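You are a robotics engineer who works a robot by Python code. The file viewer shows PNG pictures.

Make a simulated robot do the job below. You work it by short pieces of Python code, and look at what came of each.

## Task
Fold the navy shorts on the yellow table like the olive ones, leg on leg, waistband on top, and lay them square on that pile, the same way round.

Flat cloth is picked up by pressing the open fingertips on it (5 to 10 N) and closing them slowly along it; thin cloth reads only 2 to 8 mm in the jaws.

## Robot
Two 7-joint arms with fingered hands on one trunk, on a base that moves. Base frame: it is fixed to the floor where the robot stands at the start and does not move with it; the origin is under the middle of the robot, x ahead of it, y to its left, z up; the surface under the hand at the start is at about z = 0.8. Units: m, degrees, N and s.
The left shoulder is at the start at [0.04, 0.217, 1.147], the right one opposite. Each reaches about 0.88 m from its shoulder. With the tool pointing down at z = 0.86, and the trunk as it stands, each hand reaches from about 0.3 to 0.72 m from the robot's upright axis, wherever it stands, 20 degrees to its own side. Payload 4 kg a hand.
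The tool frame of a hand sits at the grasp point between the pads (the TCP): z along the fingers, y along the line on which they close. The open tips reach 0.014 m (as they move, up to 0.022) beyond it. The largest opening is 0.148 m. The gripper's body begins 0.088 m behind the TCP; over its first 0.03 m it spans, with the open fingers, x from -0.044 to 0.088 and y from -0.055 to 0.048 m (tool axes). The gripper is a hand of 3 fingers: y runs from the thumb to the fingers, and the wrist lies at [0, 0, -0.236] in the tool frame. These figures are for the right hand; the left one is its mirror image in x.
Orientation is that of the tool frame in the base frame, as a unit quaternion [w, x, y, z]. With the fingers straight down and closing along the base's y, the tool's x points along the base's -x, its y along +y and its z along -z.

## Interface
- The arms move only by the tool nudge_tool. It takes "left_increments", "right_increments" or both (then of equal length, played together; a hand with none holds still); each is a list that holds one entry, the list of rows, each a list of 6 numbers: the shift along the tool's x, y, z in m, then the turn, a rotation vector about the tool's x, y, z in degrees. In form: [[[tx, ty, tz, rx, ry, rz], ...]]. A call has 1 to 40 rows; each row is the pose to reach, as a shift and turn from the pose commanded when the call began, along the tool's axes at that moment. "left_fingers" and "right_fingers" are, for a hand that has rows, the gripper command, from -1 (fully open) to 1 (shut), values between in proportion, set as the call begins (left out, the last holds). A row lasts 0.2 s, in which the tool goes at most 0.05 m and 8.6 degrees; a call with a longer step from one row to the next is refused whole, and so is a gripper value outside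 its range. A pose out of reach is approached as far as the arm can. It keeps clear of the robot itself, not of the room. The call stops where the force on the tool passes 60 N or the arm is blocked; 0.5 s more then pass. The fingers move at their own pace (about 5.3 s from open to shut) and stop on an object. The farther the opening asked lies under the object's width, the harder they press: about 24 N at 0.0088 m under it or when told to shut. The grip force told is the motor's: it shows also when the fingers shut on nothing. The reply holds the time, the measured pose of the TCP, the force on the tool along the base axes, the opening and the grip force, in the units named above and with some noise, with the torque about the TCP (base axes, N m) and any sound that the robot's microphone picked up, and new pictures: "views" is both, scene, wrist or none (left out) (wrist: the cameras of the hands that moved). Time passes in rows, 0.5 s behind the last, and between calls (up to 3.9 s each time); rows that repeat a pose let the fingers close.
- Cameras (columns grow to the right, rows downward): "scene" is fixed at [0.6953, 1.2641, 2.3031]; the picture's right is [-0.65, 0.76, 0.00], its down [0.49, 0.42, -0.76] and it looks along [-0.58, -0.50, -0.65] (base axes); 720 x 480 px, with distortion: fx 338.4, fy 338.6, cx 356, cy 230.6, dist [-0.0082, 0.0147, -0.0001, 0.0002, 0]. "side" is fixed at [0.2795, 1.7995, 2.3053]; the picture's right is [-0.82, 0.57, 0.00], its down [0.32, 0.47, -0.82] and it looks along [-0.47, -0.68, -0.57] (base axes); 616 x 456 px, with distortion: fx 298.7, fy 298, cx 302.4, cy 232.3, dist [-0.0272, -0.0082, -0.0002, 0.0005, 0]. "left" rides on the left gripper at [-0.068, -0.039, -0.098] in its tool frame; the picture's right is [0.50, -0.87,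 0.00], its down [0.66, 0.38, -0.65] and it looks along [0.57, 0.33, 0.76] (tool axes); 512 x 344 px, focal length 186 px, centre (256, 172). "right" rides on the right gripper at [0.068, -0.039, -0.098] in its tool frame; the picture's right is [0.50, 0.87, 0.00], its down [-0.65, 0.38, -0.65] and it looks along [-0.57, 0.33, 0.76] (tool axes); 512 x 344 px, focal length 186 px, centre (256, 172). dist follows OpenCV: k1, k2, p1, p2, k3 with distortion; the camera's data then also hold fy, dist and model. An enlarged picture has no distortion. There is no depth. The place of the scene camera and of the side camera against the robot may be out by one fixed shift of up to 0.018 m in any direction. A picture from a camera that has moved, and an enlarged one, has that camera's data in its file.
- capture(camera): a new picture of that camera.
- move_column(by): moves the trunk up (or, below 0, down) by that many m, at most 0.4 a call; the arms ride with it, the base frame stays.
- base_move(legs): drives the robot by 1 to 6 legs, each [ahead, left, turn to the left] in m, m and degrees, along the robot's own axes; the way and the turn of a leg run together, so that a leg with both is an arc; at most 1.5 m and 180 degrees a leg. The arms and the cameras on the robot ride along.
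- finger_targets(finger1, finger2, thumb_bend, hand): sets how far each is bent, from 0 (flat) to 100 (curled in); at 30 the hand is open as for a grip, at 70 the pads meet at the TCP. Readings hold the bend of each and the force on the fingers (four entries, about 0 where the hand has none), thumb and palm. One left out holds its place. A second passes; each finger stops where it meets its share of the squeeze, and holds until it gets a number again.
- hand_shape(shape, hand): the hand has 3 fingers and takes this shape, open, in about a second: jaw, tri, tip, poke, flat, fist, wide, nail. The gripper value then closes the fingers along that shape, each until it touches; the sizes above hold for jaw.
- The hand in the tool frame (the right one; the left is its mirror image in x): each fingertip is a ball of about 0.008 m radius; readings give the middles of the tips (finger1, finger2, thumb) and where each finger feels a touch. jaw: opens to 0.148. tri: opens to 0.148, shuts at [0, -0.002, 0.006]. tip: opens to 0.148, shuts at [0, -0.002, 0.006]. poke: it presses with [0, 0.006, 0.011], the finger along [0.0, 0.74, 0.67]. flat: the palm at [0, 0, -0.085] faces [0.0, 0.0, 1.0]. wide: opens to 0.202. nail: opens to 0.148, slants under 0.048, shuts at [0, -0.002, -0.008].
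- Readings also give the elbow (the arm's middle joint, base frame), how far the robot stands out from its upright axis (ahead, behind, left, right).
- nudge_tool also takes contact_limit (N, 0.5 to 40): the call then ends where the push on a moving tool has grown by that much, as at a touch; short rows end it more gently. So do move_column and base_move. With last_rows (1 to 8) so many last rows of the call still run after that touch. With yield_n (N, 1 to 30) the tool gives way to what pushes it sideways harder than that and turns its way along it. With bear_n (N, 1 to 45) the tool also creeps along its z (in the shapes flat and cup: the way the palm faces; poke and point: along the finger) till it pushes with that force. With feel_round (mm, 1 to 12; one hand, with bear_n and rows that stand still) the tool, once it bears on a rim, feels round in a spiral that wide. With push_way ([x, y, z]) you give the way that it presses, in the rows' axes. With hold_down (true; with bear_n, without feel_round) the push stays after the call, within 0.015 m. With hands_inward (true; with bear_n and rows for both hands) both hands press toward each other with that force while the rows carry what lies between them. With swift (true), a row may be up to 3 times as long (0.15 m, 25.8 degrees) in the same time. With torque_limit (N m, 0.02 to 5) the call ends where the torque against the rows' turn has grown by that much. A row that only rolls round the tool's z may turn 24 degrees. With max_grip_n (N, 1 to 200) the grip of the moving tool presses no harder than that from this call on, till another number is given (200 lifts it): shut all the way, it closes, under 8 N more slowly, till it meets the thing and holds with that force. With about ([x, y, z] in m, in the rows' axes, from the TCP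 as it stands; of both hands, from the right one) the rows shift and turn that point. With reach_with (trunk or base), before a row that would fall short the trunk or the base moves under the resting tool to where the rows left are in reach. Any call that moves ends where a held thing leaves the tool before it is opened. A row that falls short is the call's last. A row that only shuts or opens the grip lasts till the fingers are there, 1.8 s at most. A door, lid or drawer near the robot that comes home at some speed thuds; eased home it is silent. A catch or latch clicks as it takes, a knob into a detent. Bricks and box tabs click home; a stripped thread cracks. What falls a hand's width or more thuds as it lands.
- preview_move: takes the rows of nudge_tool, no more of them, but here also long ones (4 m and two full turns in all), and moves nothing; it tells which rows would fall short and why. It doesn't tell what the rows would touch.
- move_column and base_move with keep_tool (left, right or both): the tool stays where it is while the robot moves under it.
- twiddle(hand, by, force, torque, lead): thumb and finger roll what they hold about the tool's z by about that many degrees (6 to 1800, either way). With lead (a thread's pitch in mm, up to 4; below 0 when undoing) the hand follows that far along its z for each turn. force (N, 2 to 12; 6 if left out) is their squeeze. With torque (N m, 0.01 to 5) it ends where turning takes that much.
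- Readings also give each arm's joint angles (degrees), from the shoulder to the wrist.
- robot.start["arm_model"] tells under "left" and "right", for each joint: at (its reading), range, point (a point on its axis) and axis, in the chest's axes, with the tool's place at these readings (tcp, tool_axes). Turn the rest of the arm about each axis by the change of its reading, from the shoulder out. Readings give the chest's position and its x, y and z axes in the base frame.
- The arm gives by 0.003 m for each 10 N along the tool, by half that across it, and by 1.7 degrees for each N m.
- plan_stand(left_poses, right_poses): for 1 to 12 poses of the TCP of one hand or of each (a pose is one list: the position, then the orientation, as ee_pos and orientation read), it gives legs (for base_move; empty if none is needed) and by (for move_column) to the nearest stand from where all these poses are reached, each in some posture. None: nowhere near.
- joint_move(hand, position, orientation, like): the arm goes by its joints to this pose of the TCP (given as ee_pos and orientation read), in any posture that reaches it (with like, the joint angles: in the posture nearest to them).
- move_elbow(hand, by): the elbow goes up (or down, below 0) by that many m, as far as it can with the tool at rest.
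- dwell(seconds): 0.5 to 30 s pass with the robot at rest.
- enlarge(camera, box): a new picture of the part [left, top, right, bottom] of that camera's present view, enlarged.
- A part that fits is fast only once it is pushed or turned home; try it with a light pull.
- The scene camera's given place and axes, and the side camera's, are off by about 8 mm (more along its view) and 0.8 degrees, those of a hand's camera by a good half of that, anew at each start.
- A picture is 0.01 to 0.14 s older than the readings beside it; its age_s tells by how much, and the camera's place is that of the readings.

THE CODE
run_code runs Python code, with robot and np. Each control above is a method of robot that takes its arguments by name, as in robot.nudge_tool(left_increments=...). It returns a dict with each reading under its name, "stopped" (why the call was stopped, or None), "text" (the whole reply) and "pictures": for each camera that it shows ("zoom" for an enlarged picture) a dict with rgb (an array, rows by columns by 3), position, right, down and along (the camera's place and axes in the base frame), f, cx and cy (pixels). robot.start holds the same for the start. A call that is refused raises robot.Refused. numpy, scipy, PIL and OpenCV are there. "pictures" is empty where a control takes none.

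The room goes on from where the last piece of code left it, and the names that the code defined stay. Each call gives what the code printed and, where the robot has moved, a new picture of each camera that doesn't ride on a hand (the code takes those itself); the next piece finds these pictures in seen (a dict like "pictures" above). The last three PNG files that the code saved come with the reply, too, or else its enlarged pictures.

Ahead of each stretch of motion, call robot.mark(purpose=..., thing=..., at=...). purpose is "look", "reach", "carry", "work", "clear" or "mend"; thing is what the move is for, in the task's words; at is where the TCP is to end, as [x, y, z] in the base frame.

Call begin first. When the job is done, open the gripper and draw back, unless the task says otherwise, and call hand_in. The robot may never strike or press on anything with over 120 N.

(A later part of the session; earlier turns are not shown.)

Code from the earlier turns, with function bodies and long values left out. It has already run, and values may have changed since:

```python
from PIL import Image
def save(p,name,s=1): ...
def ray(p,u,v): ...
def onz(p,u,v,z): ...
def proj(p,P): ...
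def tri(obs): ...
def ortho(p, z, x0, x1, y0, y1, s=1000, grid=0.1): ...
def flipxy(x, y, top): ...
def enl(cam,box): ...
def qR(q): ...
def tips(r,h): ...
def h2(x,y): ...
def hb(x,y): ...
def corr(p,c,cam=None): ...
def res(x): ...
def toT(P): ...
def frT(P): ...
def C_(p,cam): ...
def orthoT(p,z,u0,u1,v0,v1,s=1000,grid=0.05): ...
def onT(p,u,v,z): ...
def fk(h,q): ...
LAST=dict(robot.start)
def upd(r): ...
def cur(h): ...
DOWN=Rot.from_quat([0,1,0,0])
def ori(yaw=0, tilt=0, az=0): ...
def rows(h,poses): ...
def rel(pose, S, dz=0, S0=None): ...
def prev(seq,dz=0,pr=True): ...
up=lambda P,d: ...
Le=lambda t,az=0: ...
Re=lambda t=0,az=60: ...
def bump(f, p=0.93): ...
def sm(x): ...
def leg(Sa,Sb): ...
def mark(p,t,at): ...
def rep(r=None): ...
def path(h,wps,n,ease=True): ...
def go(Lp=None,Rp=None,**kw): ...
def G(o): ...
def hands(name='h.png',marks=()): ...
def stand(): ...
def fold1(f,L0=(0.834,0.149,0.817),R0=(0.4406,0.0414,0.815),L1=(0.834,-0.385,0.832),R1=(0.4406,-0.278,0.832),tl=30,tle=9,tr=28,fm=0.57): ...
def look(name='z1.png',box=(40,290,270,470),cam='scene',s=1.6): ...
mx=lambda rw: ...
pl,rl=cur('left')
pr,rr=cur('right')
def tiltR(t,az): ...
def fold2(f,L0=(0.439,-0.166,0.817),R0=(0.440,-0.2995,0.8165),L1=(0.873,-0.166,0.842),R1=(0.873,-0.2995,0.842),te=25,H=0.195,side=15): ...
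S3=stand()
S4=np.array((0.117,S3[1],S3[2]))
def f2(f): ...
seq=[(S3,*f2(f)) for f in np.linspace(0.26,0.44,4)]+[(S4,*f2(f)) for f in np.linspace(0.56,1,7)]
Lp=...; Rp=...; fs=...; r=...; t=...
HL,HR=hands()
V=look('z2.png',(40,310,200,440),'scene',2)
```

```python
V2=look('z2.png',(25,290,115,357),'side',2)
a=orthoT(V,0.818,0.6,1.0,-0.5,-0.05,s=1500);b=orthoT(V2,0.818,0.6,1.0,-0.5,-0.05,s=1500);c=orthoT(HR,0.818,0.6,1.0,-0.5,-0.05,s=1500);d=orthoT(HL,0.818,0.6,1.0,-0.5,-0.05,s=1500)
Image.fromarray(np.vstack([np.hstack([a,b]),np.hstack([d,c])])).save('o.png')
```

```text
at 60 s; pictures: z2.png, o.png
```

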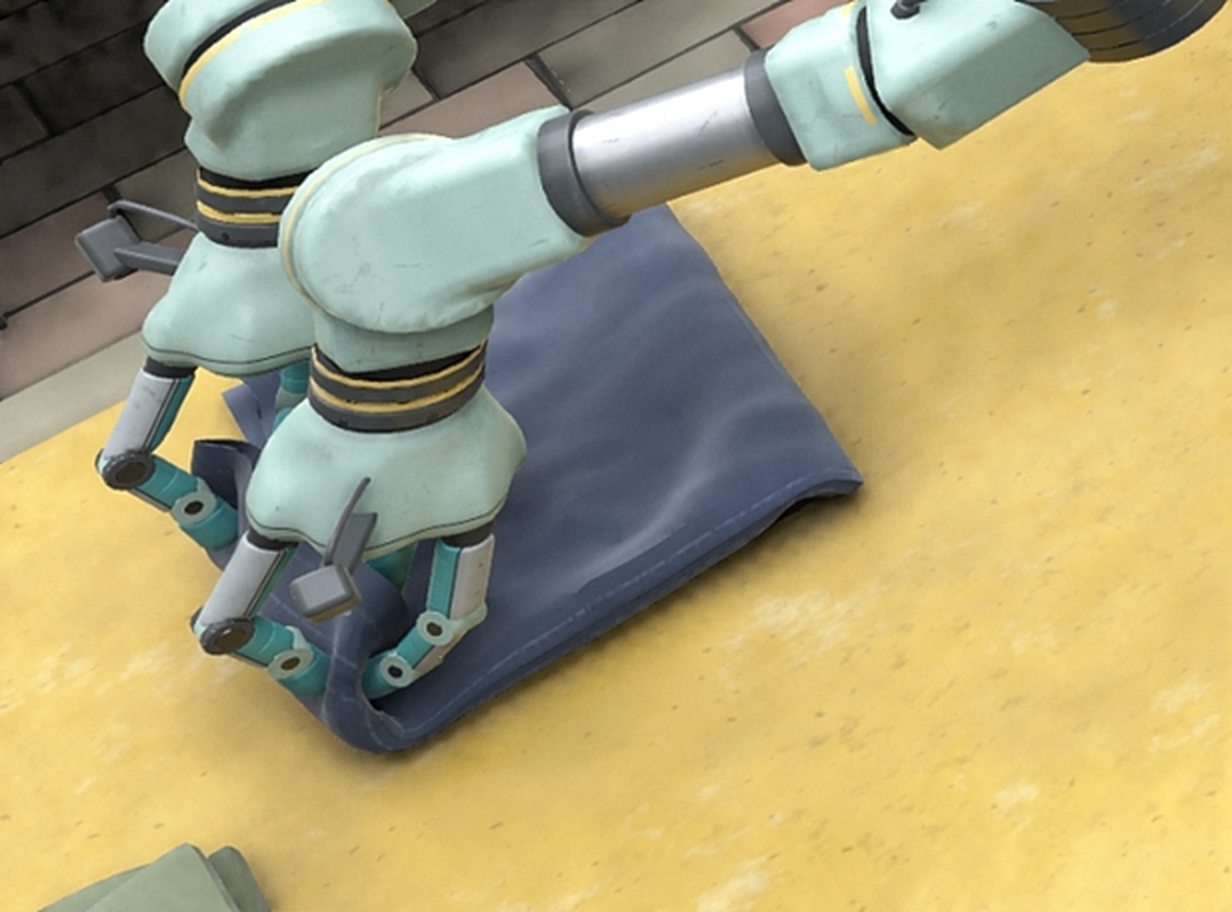

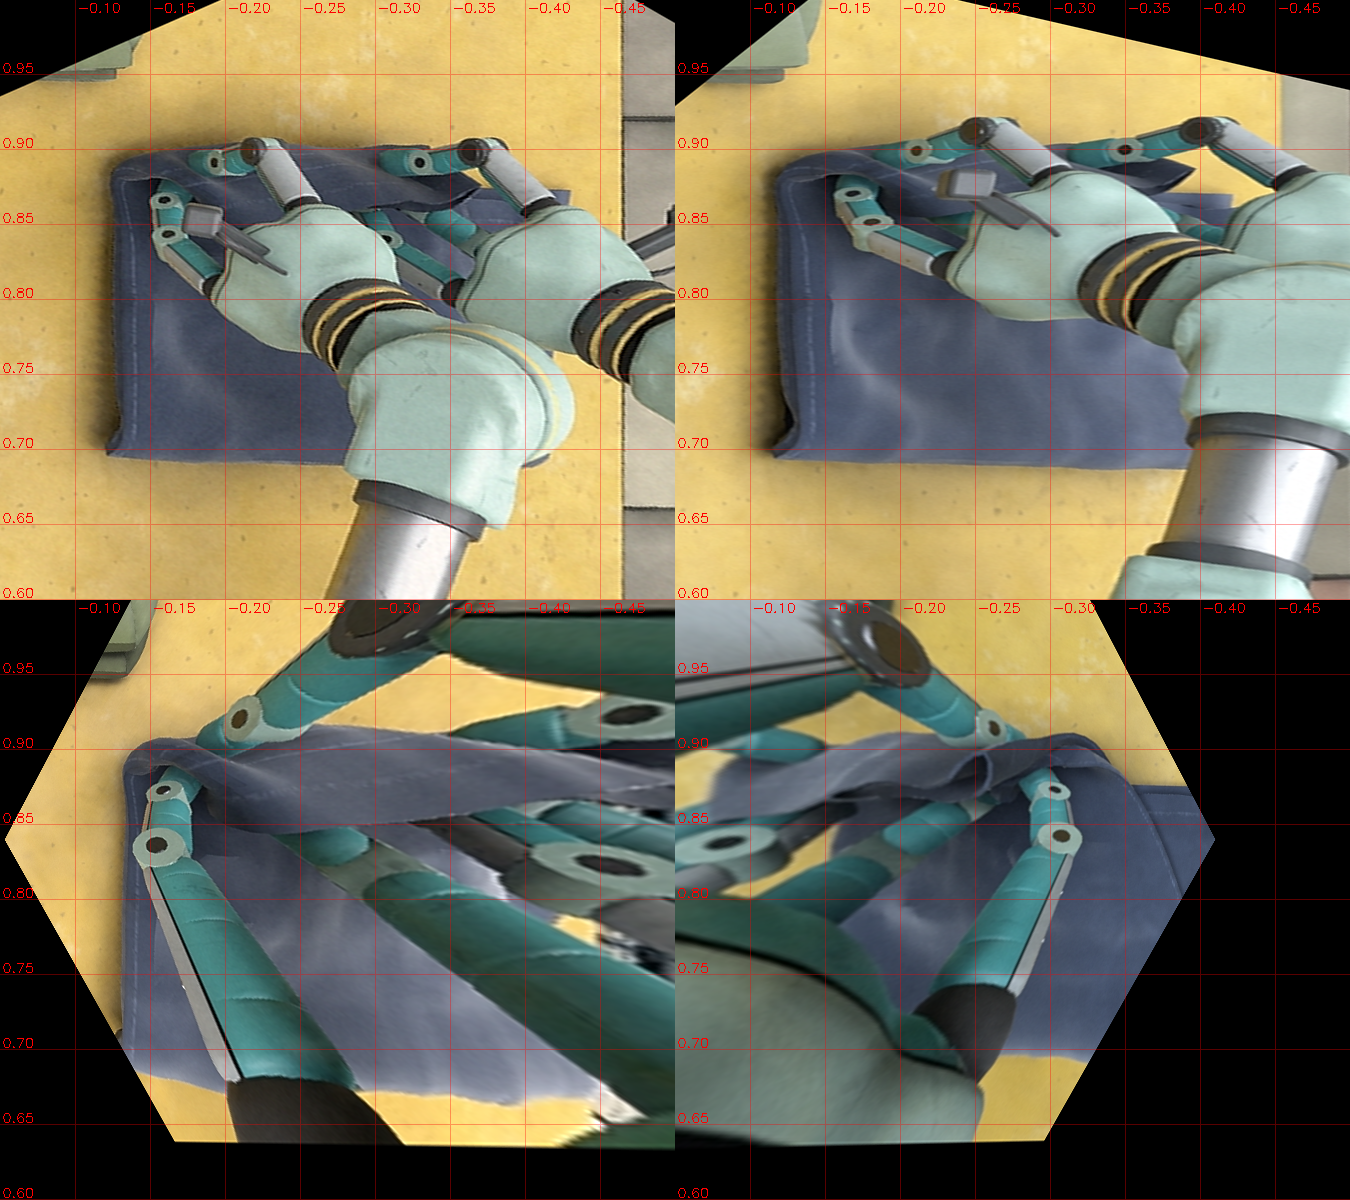

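```python
def P2(u,z,t,yw=90): return ((u,-0.169,z),ori(yw,t,-15)),((u,-0.2945,z),ori(180-yw,t,15))
mark('mend','navy shorts, waistband on top',(0.84,-0.169,0.842))
w=[P2(0.835,0.905,20),P2(0.775,0.962,12),P2(0.715,0.995,6)]
Lp=path('left',[a for a,b in w],8);Rp=path('right',[b for a,b in w],8)
t=robot.preview_move(left_increments=[rows('left',Lp)],right_increments=[rows('right',Rp)])['text'];print(t)
if 'every row' in t: r=go(Lp,Rp)
V=look('z2.png',(40,310,200,440),'scene',2)
V2=look('z1.png',(25,280,125,354),'side',2)
Image.fromarray(np.hstack([orthoT(V,0.812,0.6,1.0,-0.5,-0.05,s=1500),orthoT(V2,0.812,0.6,1.0,-0.5,-0.05,s=1500)])).save('o.png')
```

```text
every row is in reach
left fingertips at the last pose, as now bent (base frame): [[0.729, 0.061, 0.99], [0.733, 0.046, 0.989], [0.748, 0.059, 0.995]]
right fingertips at the last pose, as now bent (base frame): [[0.772, -0.074, 0.99], [0.766, -0.06, 0.99], [0.788, -0.063, 0.995]]
t 62.6 stand [ 0.117 -0.233  0.409] chest z 1.1508
left [ 0.7105 -0.1677  0.996 ] z-axis [ 0.1  -0.03 -0.99] F [0.8, -3.5, -0.9] open 0.0154 grip 23.7 q [93.9, 15.6, -80.7, 74.4, -133.6, 118.3, 17.7]
right [ 0.7118 -0.2949  0.9957] z-axis [ 0.11  0.03 -0.99] F [-1.2, 3.6, -0.7] open 0.0164 grip 23.6 q [108.2, 15.4, -107.1, 74.9, -102.6, 94.1, 28.0]
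at 63 s; pictures: scene, side, z2.png, z1.png, o.png
```

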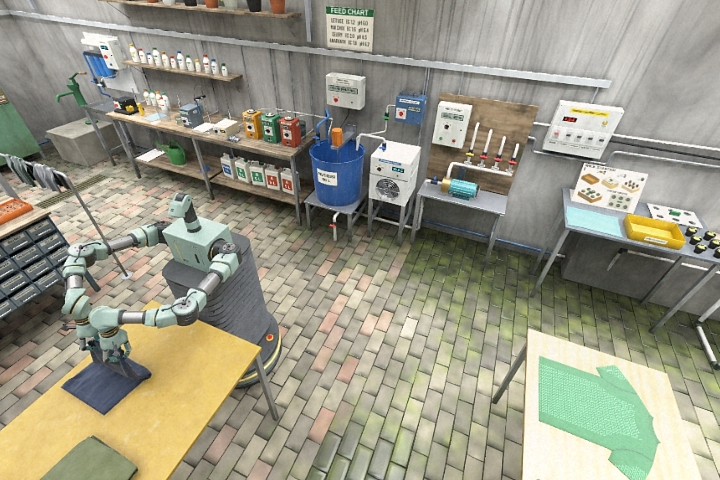

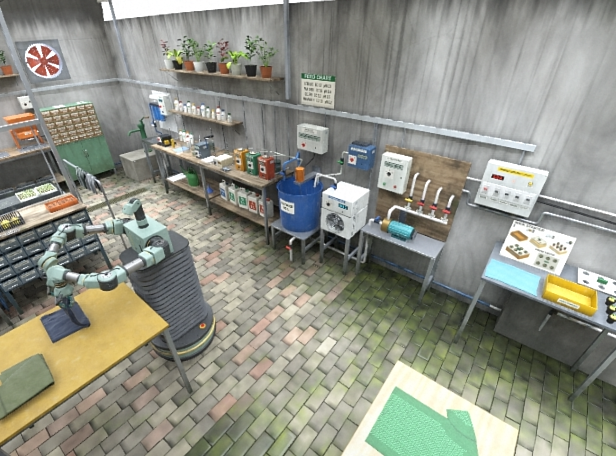

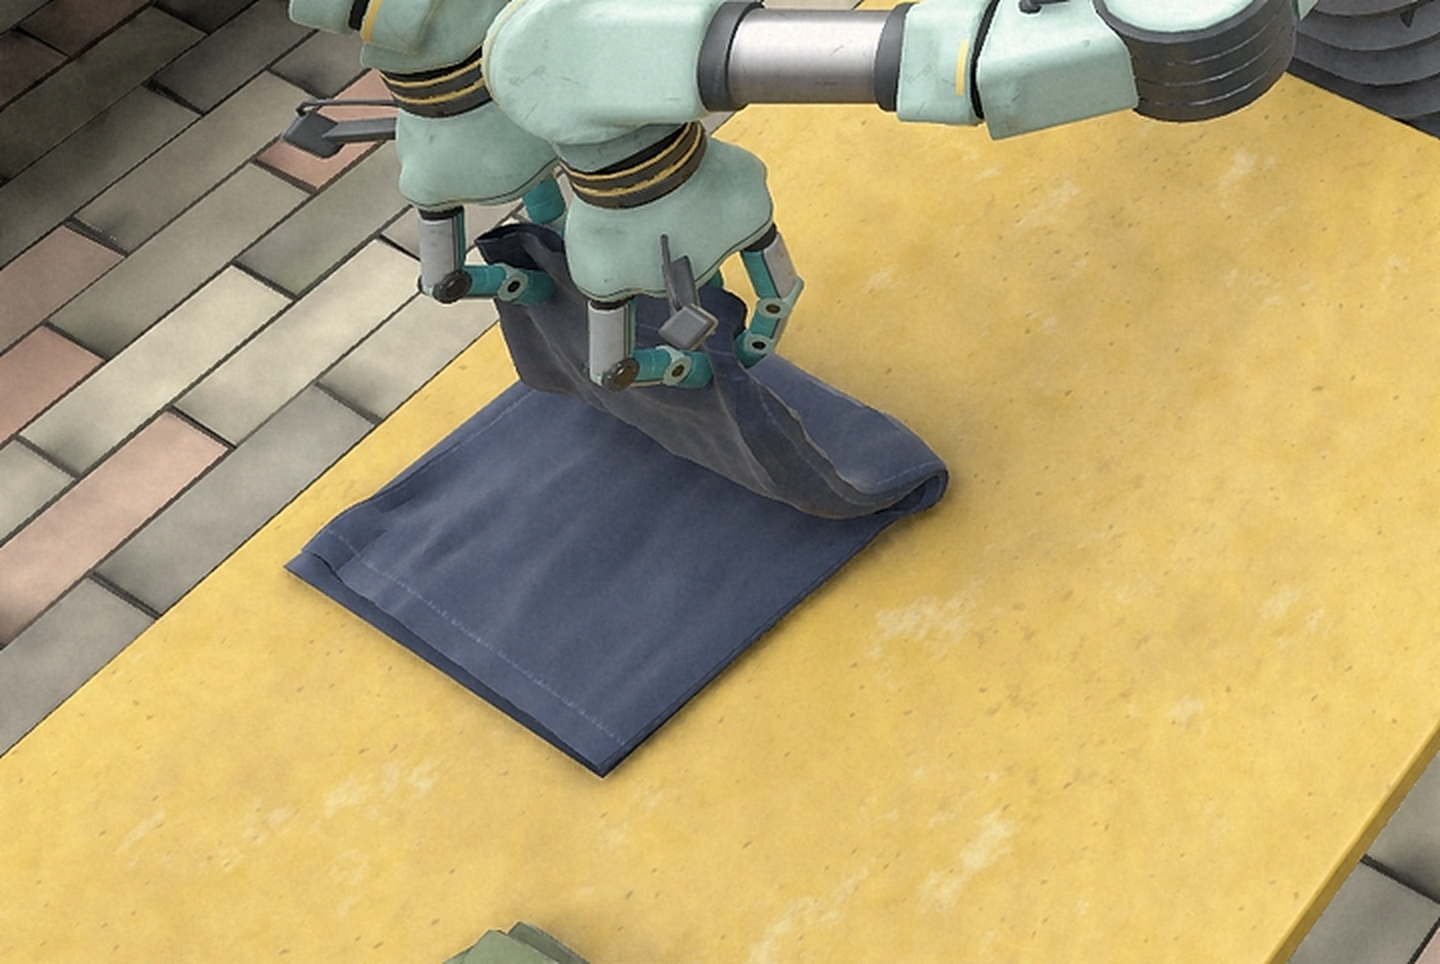

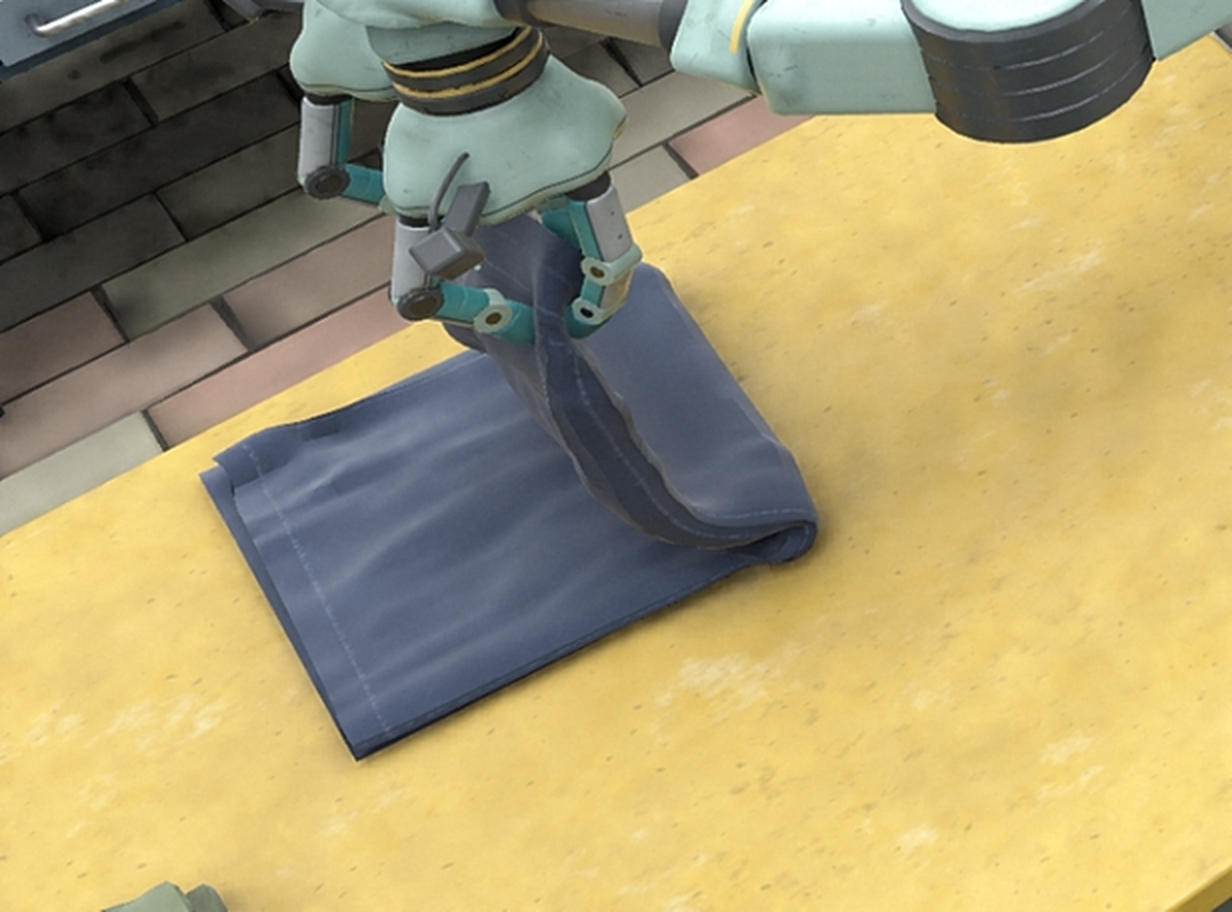

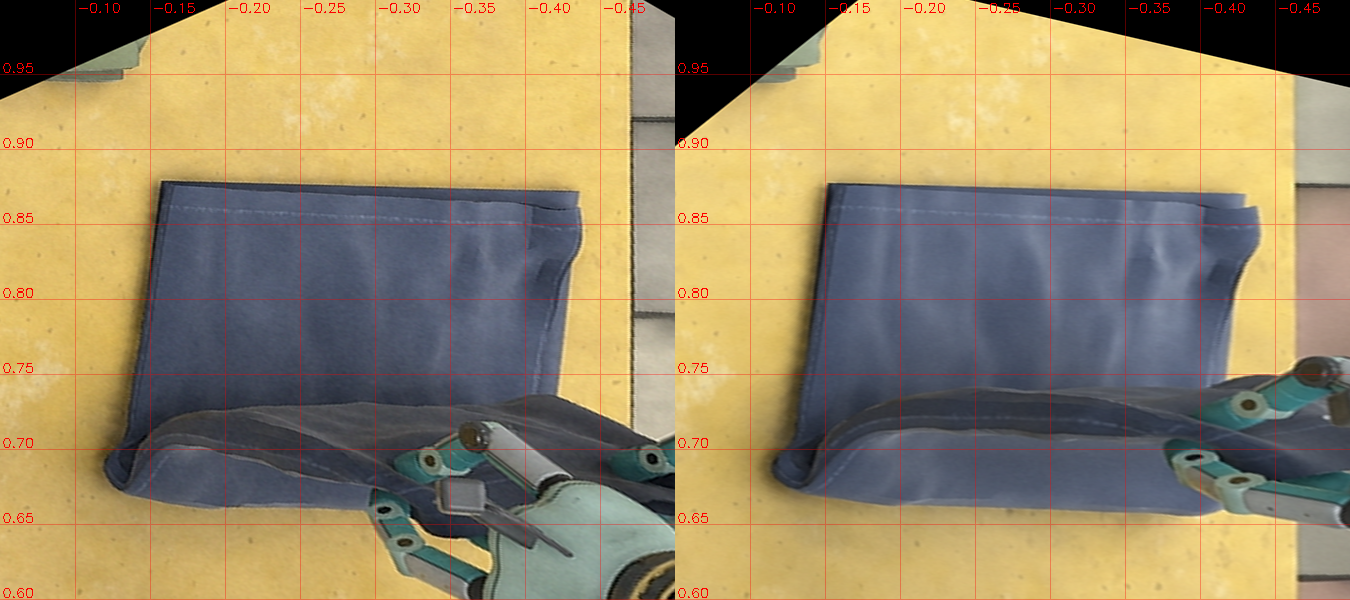

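```python
mark('work','navy shorts, waistband on top',(0.841,-0.169,0.842))
w=[P2(0.755,0.955,8),P2(0.80,0.898,13),P2(0.841,0.842,18)]
Lp=path('left',[a for a,b in w],10);Rp=path('right',[b for a,b in w],10)
t=robot.preview_move(left_increments=[rows('left',Lp)],right_increments=[rows('right',Rp)])['text'];print(t)
if 'every row' in t: r=go(Lp,Rp)
V=look('z2.png',(40,310,200,440),'scene',2)
V2=look('z1.png',(25,280,125,354),'side',2)
Image.fromarray(np.hstack([orthoT(V,0.815,0.6,1.0,-0.5,-0.05,s=1500),orthoT(V2,0.815,0.6,1.0,-0.5,-0.05,s=1500)])).save('o.png')
```

```text
every row is in reach
left fingertips at the last pose, as now bent (base frame): [[0.854, 0.099, 0.836], [0.858, 0.084, 0.836], [0.872, 0.097, 0.845]]
right fingertips at the last pose, as now bent (base frame): [[0.895, -0.036, 0.836], [0.891, -0.022, 0.836], [0.91, -0.026, 0.845]]
t 65.9 stand [ 0.117 -0.233  0.409] chest z 1.1508
left [ 0.8428 -0.1685  0.8405] z-axis [ 0.29 -0.08 -0.95] F [0.8, -2.3, 0.1] open 0.0154 grip 24.6 q [79.0, 1.2, -76.6, 33.1, -136.1, 83.7, 7.4]
right [ 0.8423 -0.2949  0.8412] z-axis [ 0.29  0.08 -0.95] F [-1.5, 2.2, -1.1] open 0.0164 grip 23.9 q [86.7, 3.4, -105.5, 36.8, -105.6, 71.7, 15.8]
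at 66 s; pictures: scene, side, z2.png, z1.png, o.png
```

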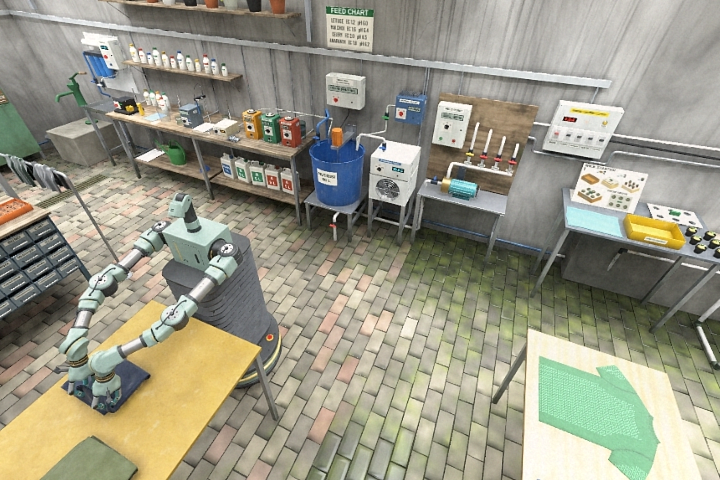

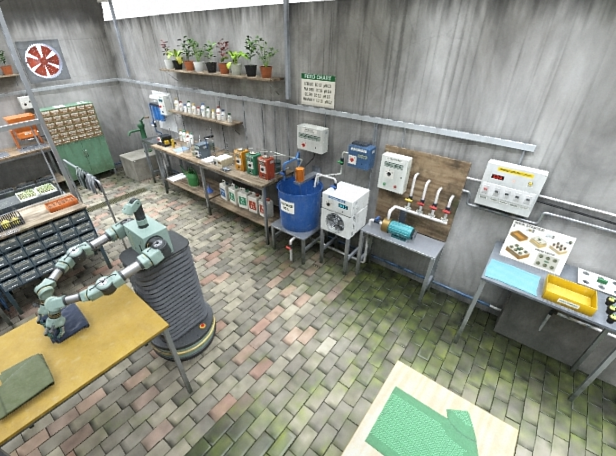

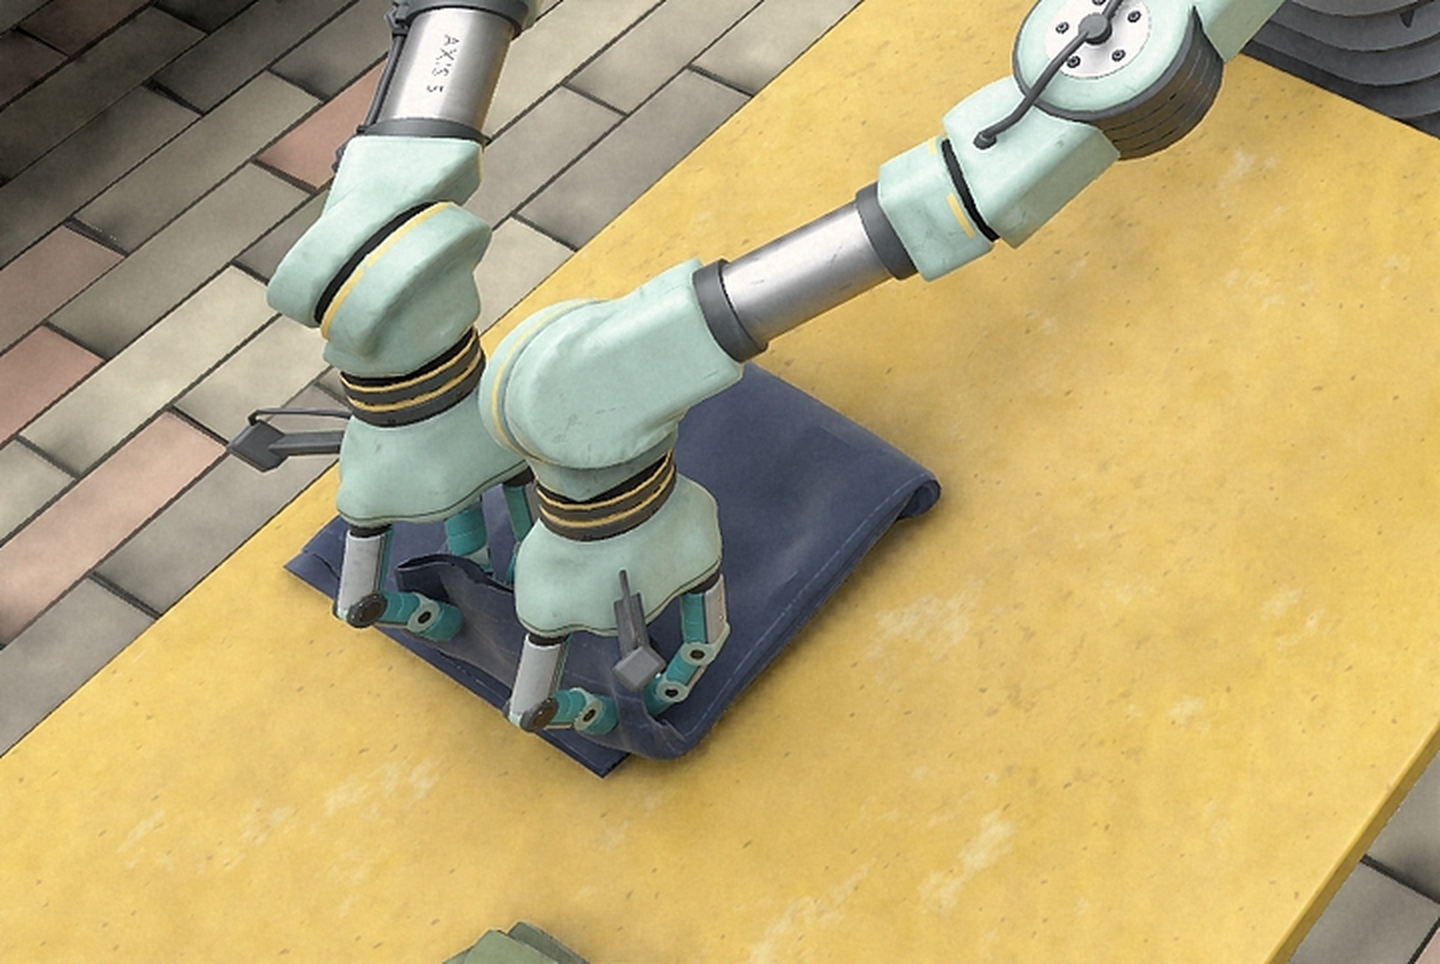

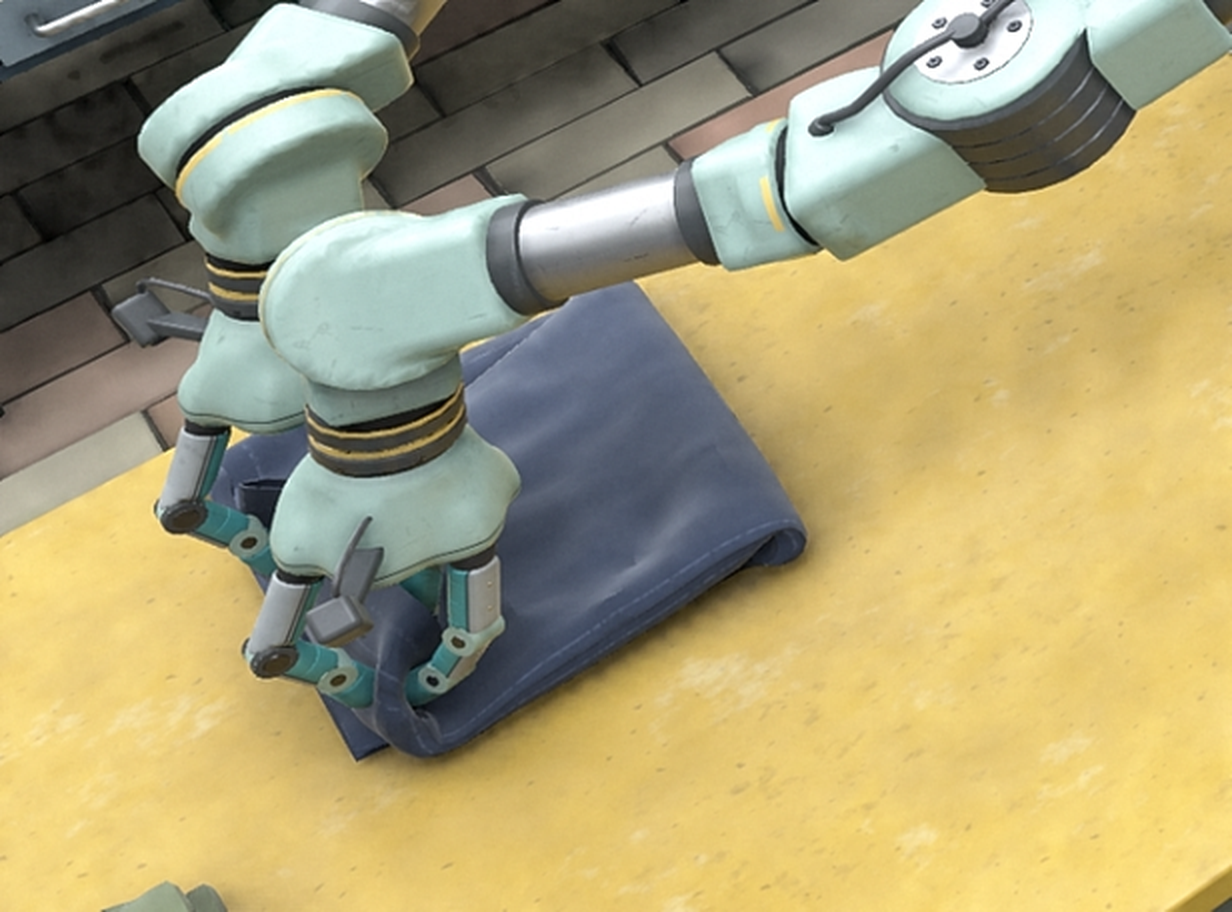

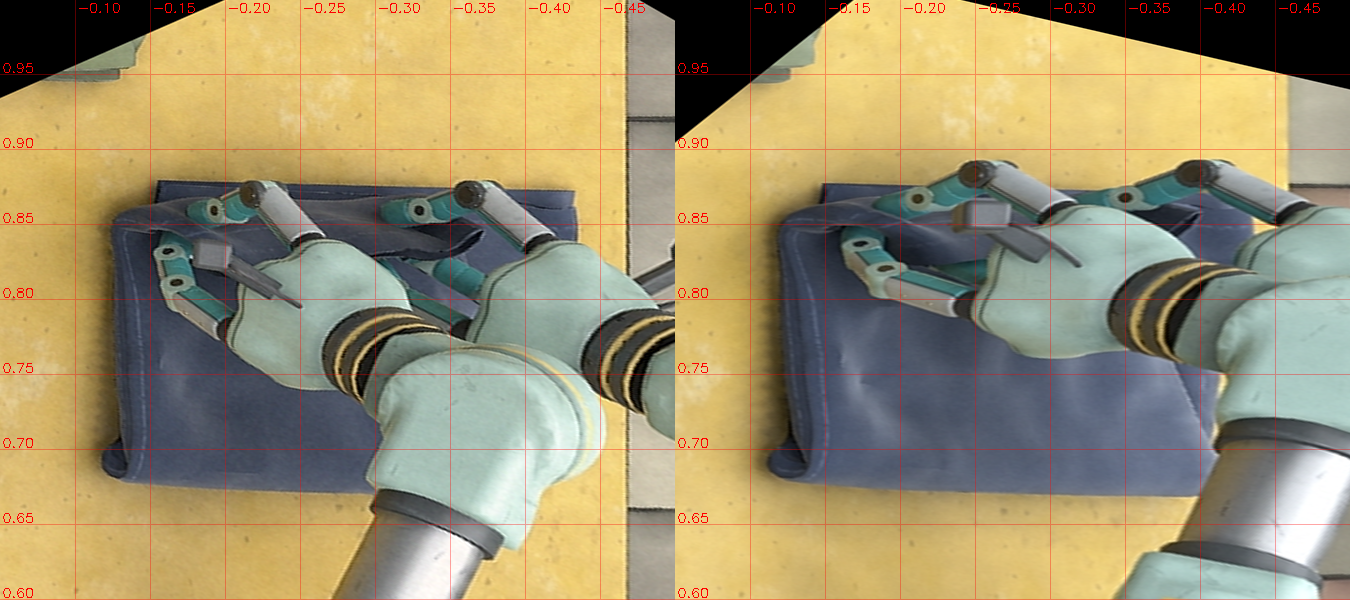

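```python
def P3(u,z,t,sp): return ((u,-0.169+sp,z),ori(90,t,-12)),((u,-0.2945-sp,z),ori(90,t,12))
mark('clear','navy shorts, waistband',(0.885,-0.155,0.85))
w=[P3(0.846,0.842,19,0.003),P3(0.862,0.845,24,0.012),P3(0.885,0.848,31,0.016)]
Lp=path('left',[a for a,b in w],11,ease=False);Rp=path('right',[b for a,b in w],11,ease=False)
# slow start, so that the grip is open before the hands travel
s=np.array([0,0.02,0.06,0.13,0.22,0.34,0.48,0.63,0.78,0.91,1.0])
def samp(h,wps,s):
    full=[cur(h)]+path(h,wps,200,ease=False);return [full[int(round(x*200))] for x in s]
Lp=samp('left',[a for a,b in w],s);Rp=samp('right',[b for a,b in w],s)
t=robot.preview_move(left_increments=[rows('left',Lp)],right_increments=[rows('right',Rp)])['text'];print(t)
if 'every row' in t: r=go(Lp,Rp,left_fingers=G(0.07),right_fingers=G(0.07))
print(np.round([toT(t_) for h in('left','right') for t_ in tips(LAST,h)],4))
HL,HR=hands()
V=look('z2.png',(40,310,200,440),'scene',2)
V2=look('z1.png',(25,280,125,354),'side',2)
```

```text
every row is in reach
left fingertips at the last pose, as now bent (base frame): [[0.891, 0.127, 0.844], [0.896, 0.112, 0.845], [0.906, 0.124, 0.857]]
right fingertips at the last pose, as now bent (base frame): [[0.942, -0.038, 0.843], [0.937, -0.024, 0.844], [0.955, -0.029, 0.856]]
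t 70.4 stand [ 0.117 -0.233  0.409] chest z 1.1508
left [ 0.8833 -0.1517  0.8494] z-axis [ 0.51 -0.11 -0.85] F [0.5, 0.4, -1.0] open 0.0707 grip 0.1 q [76.1, 7.0, -74.7, 42.7, -141.7, 70.2, 18.2]
right [ 0.8836 -0.3121  0.8487] z-axis [ 0.5   0.1  -0.86] F [-0.4, 0.3, -1.4] open 0.0714 grip 0.0 q [85.8, 8.3, -104.9, 43.8, -112.9, 56.6, 28.2]
[[ 0.8698 -0.116   0.8291]
 [ 0.8669 -0.1912  0.8376]
 [ 0.9236 -0.1511  0.8656]
 [ 0.8681 -0.3469  0.8286]
 [ 0.8669 -0.2731  0.8363]
 [ 0.9251 -0.3128  0.866 ]]
at 70 s; pictures: scene, side, h.png, z2.png, z1.png
```

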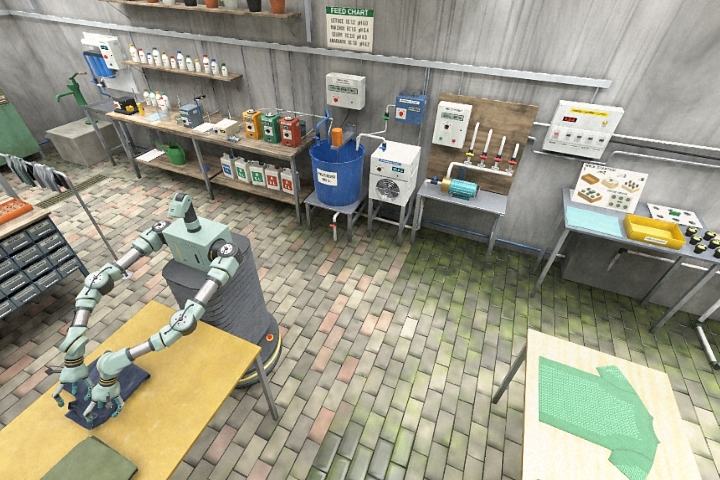

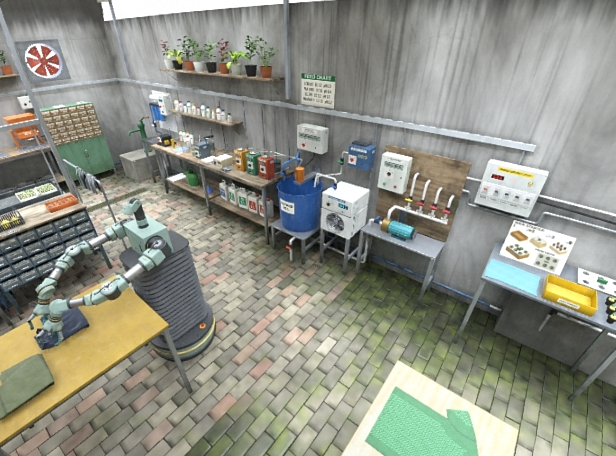

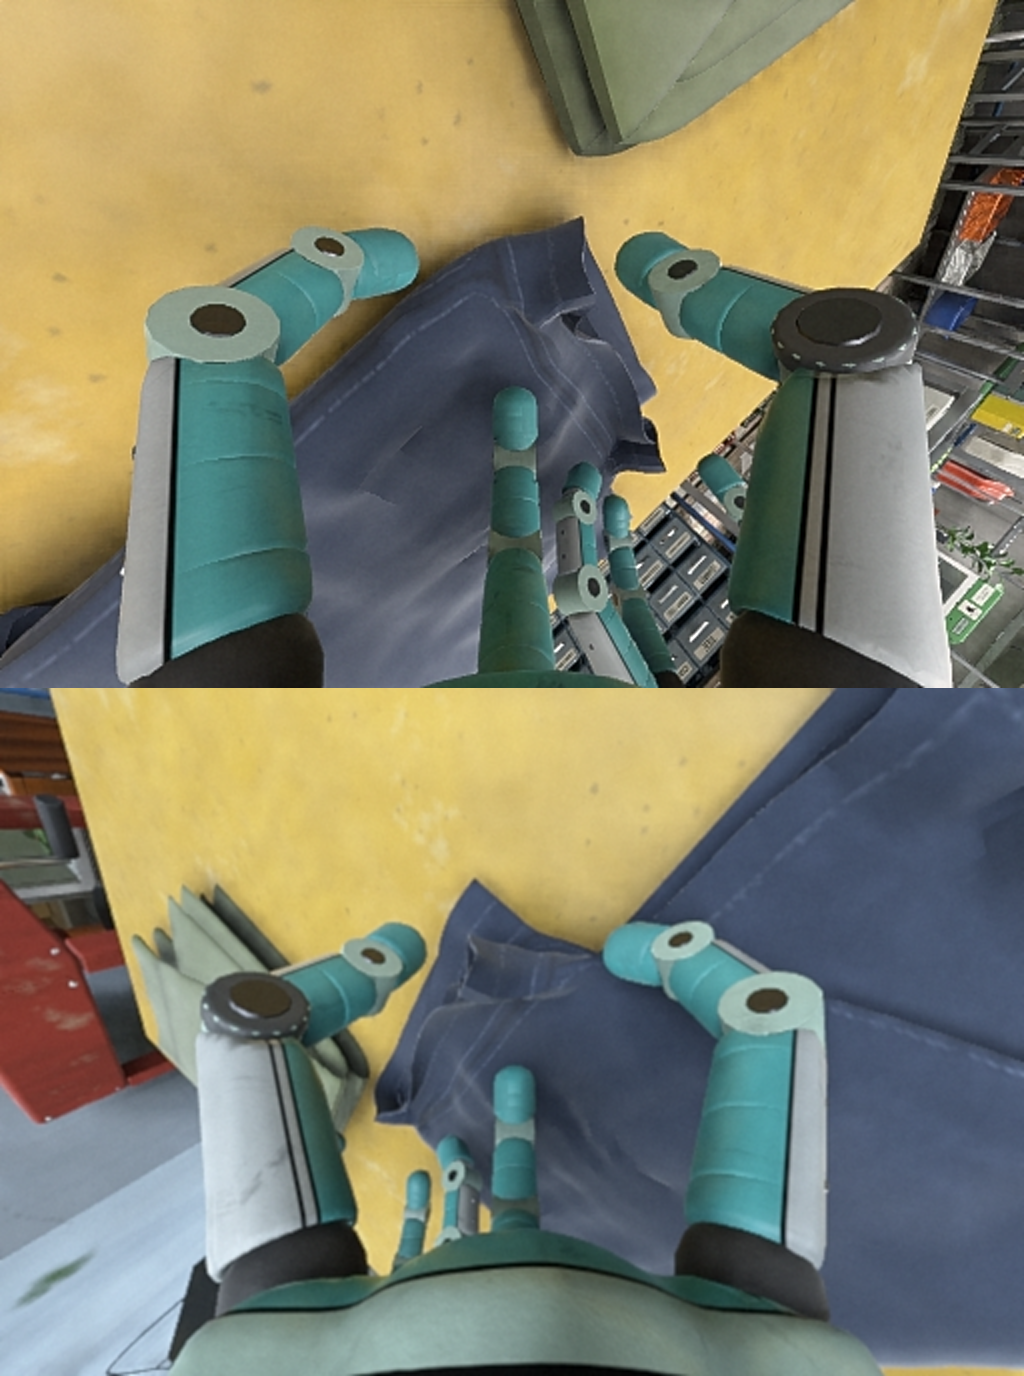

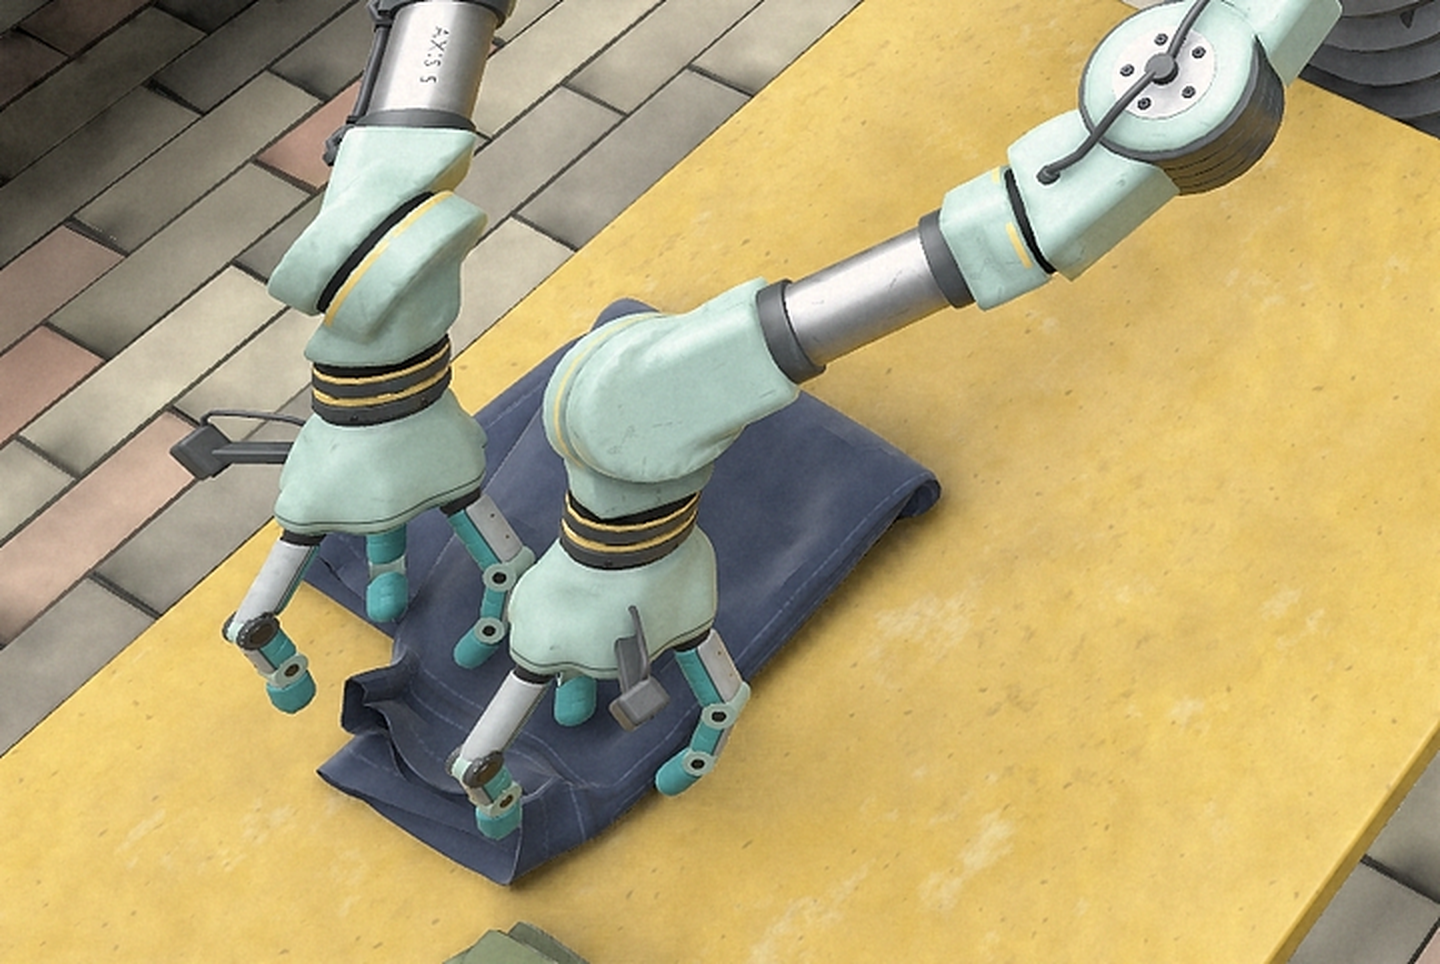

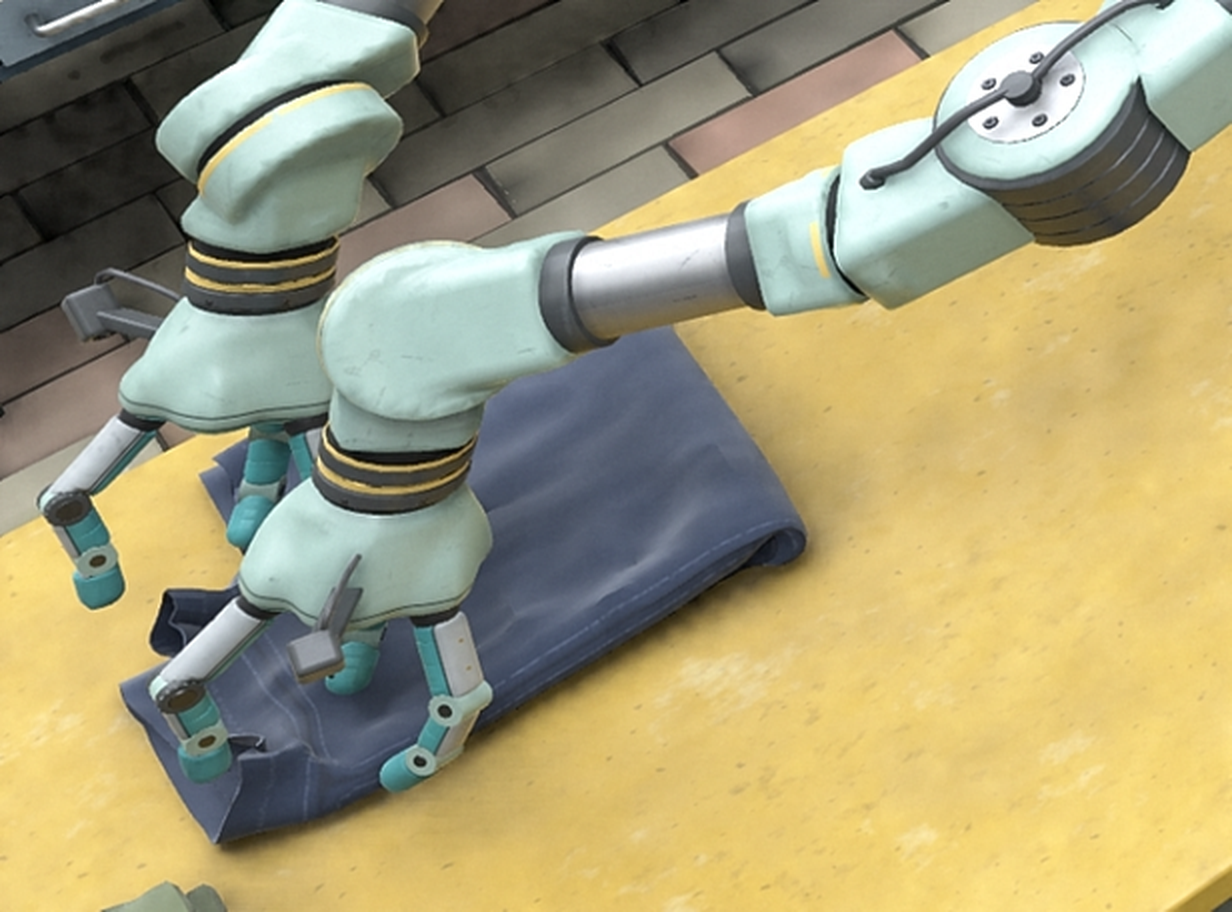

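```python
za=enl('left',[200,85,370,255]);zb=enl('right',[160,80,330,240])
Image.fromarray(np.vstack([za['rgb'],zb['rgb']]).astype(np.uint8)).resize((1024,1376),Image.LANCZOS).save('h.png')
Va=look('z1.png',(65,385,125,435),'scene',2)
Image.fromarray(np.vstack([orthoT(Va,0.815,0.82,0.98,-0.40,-0.08,s=3500,grid=0.02),orthoT(V2,0.815,0.82,0.98,-0.40,-0.08,s=3500,grid=0.02)])).save('o.png')
```

```text
at 70 s; pictures: h.png, z1.png, o.png
```

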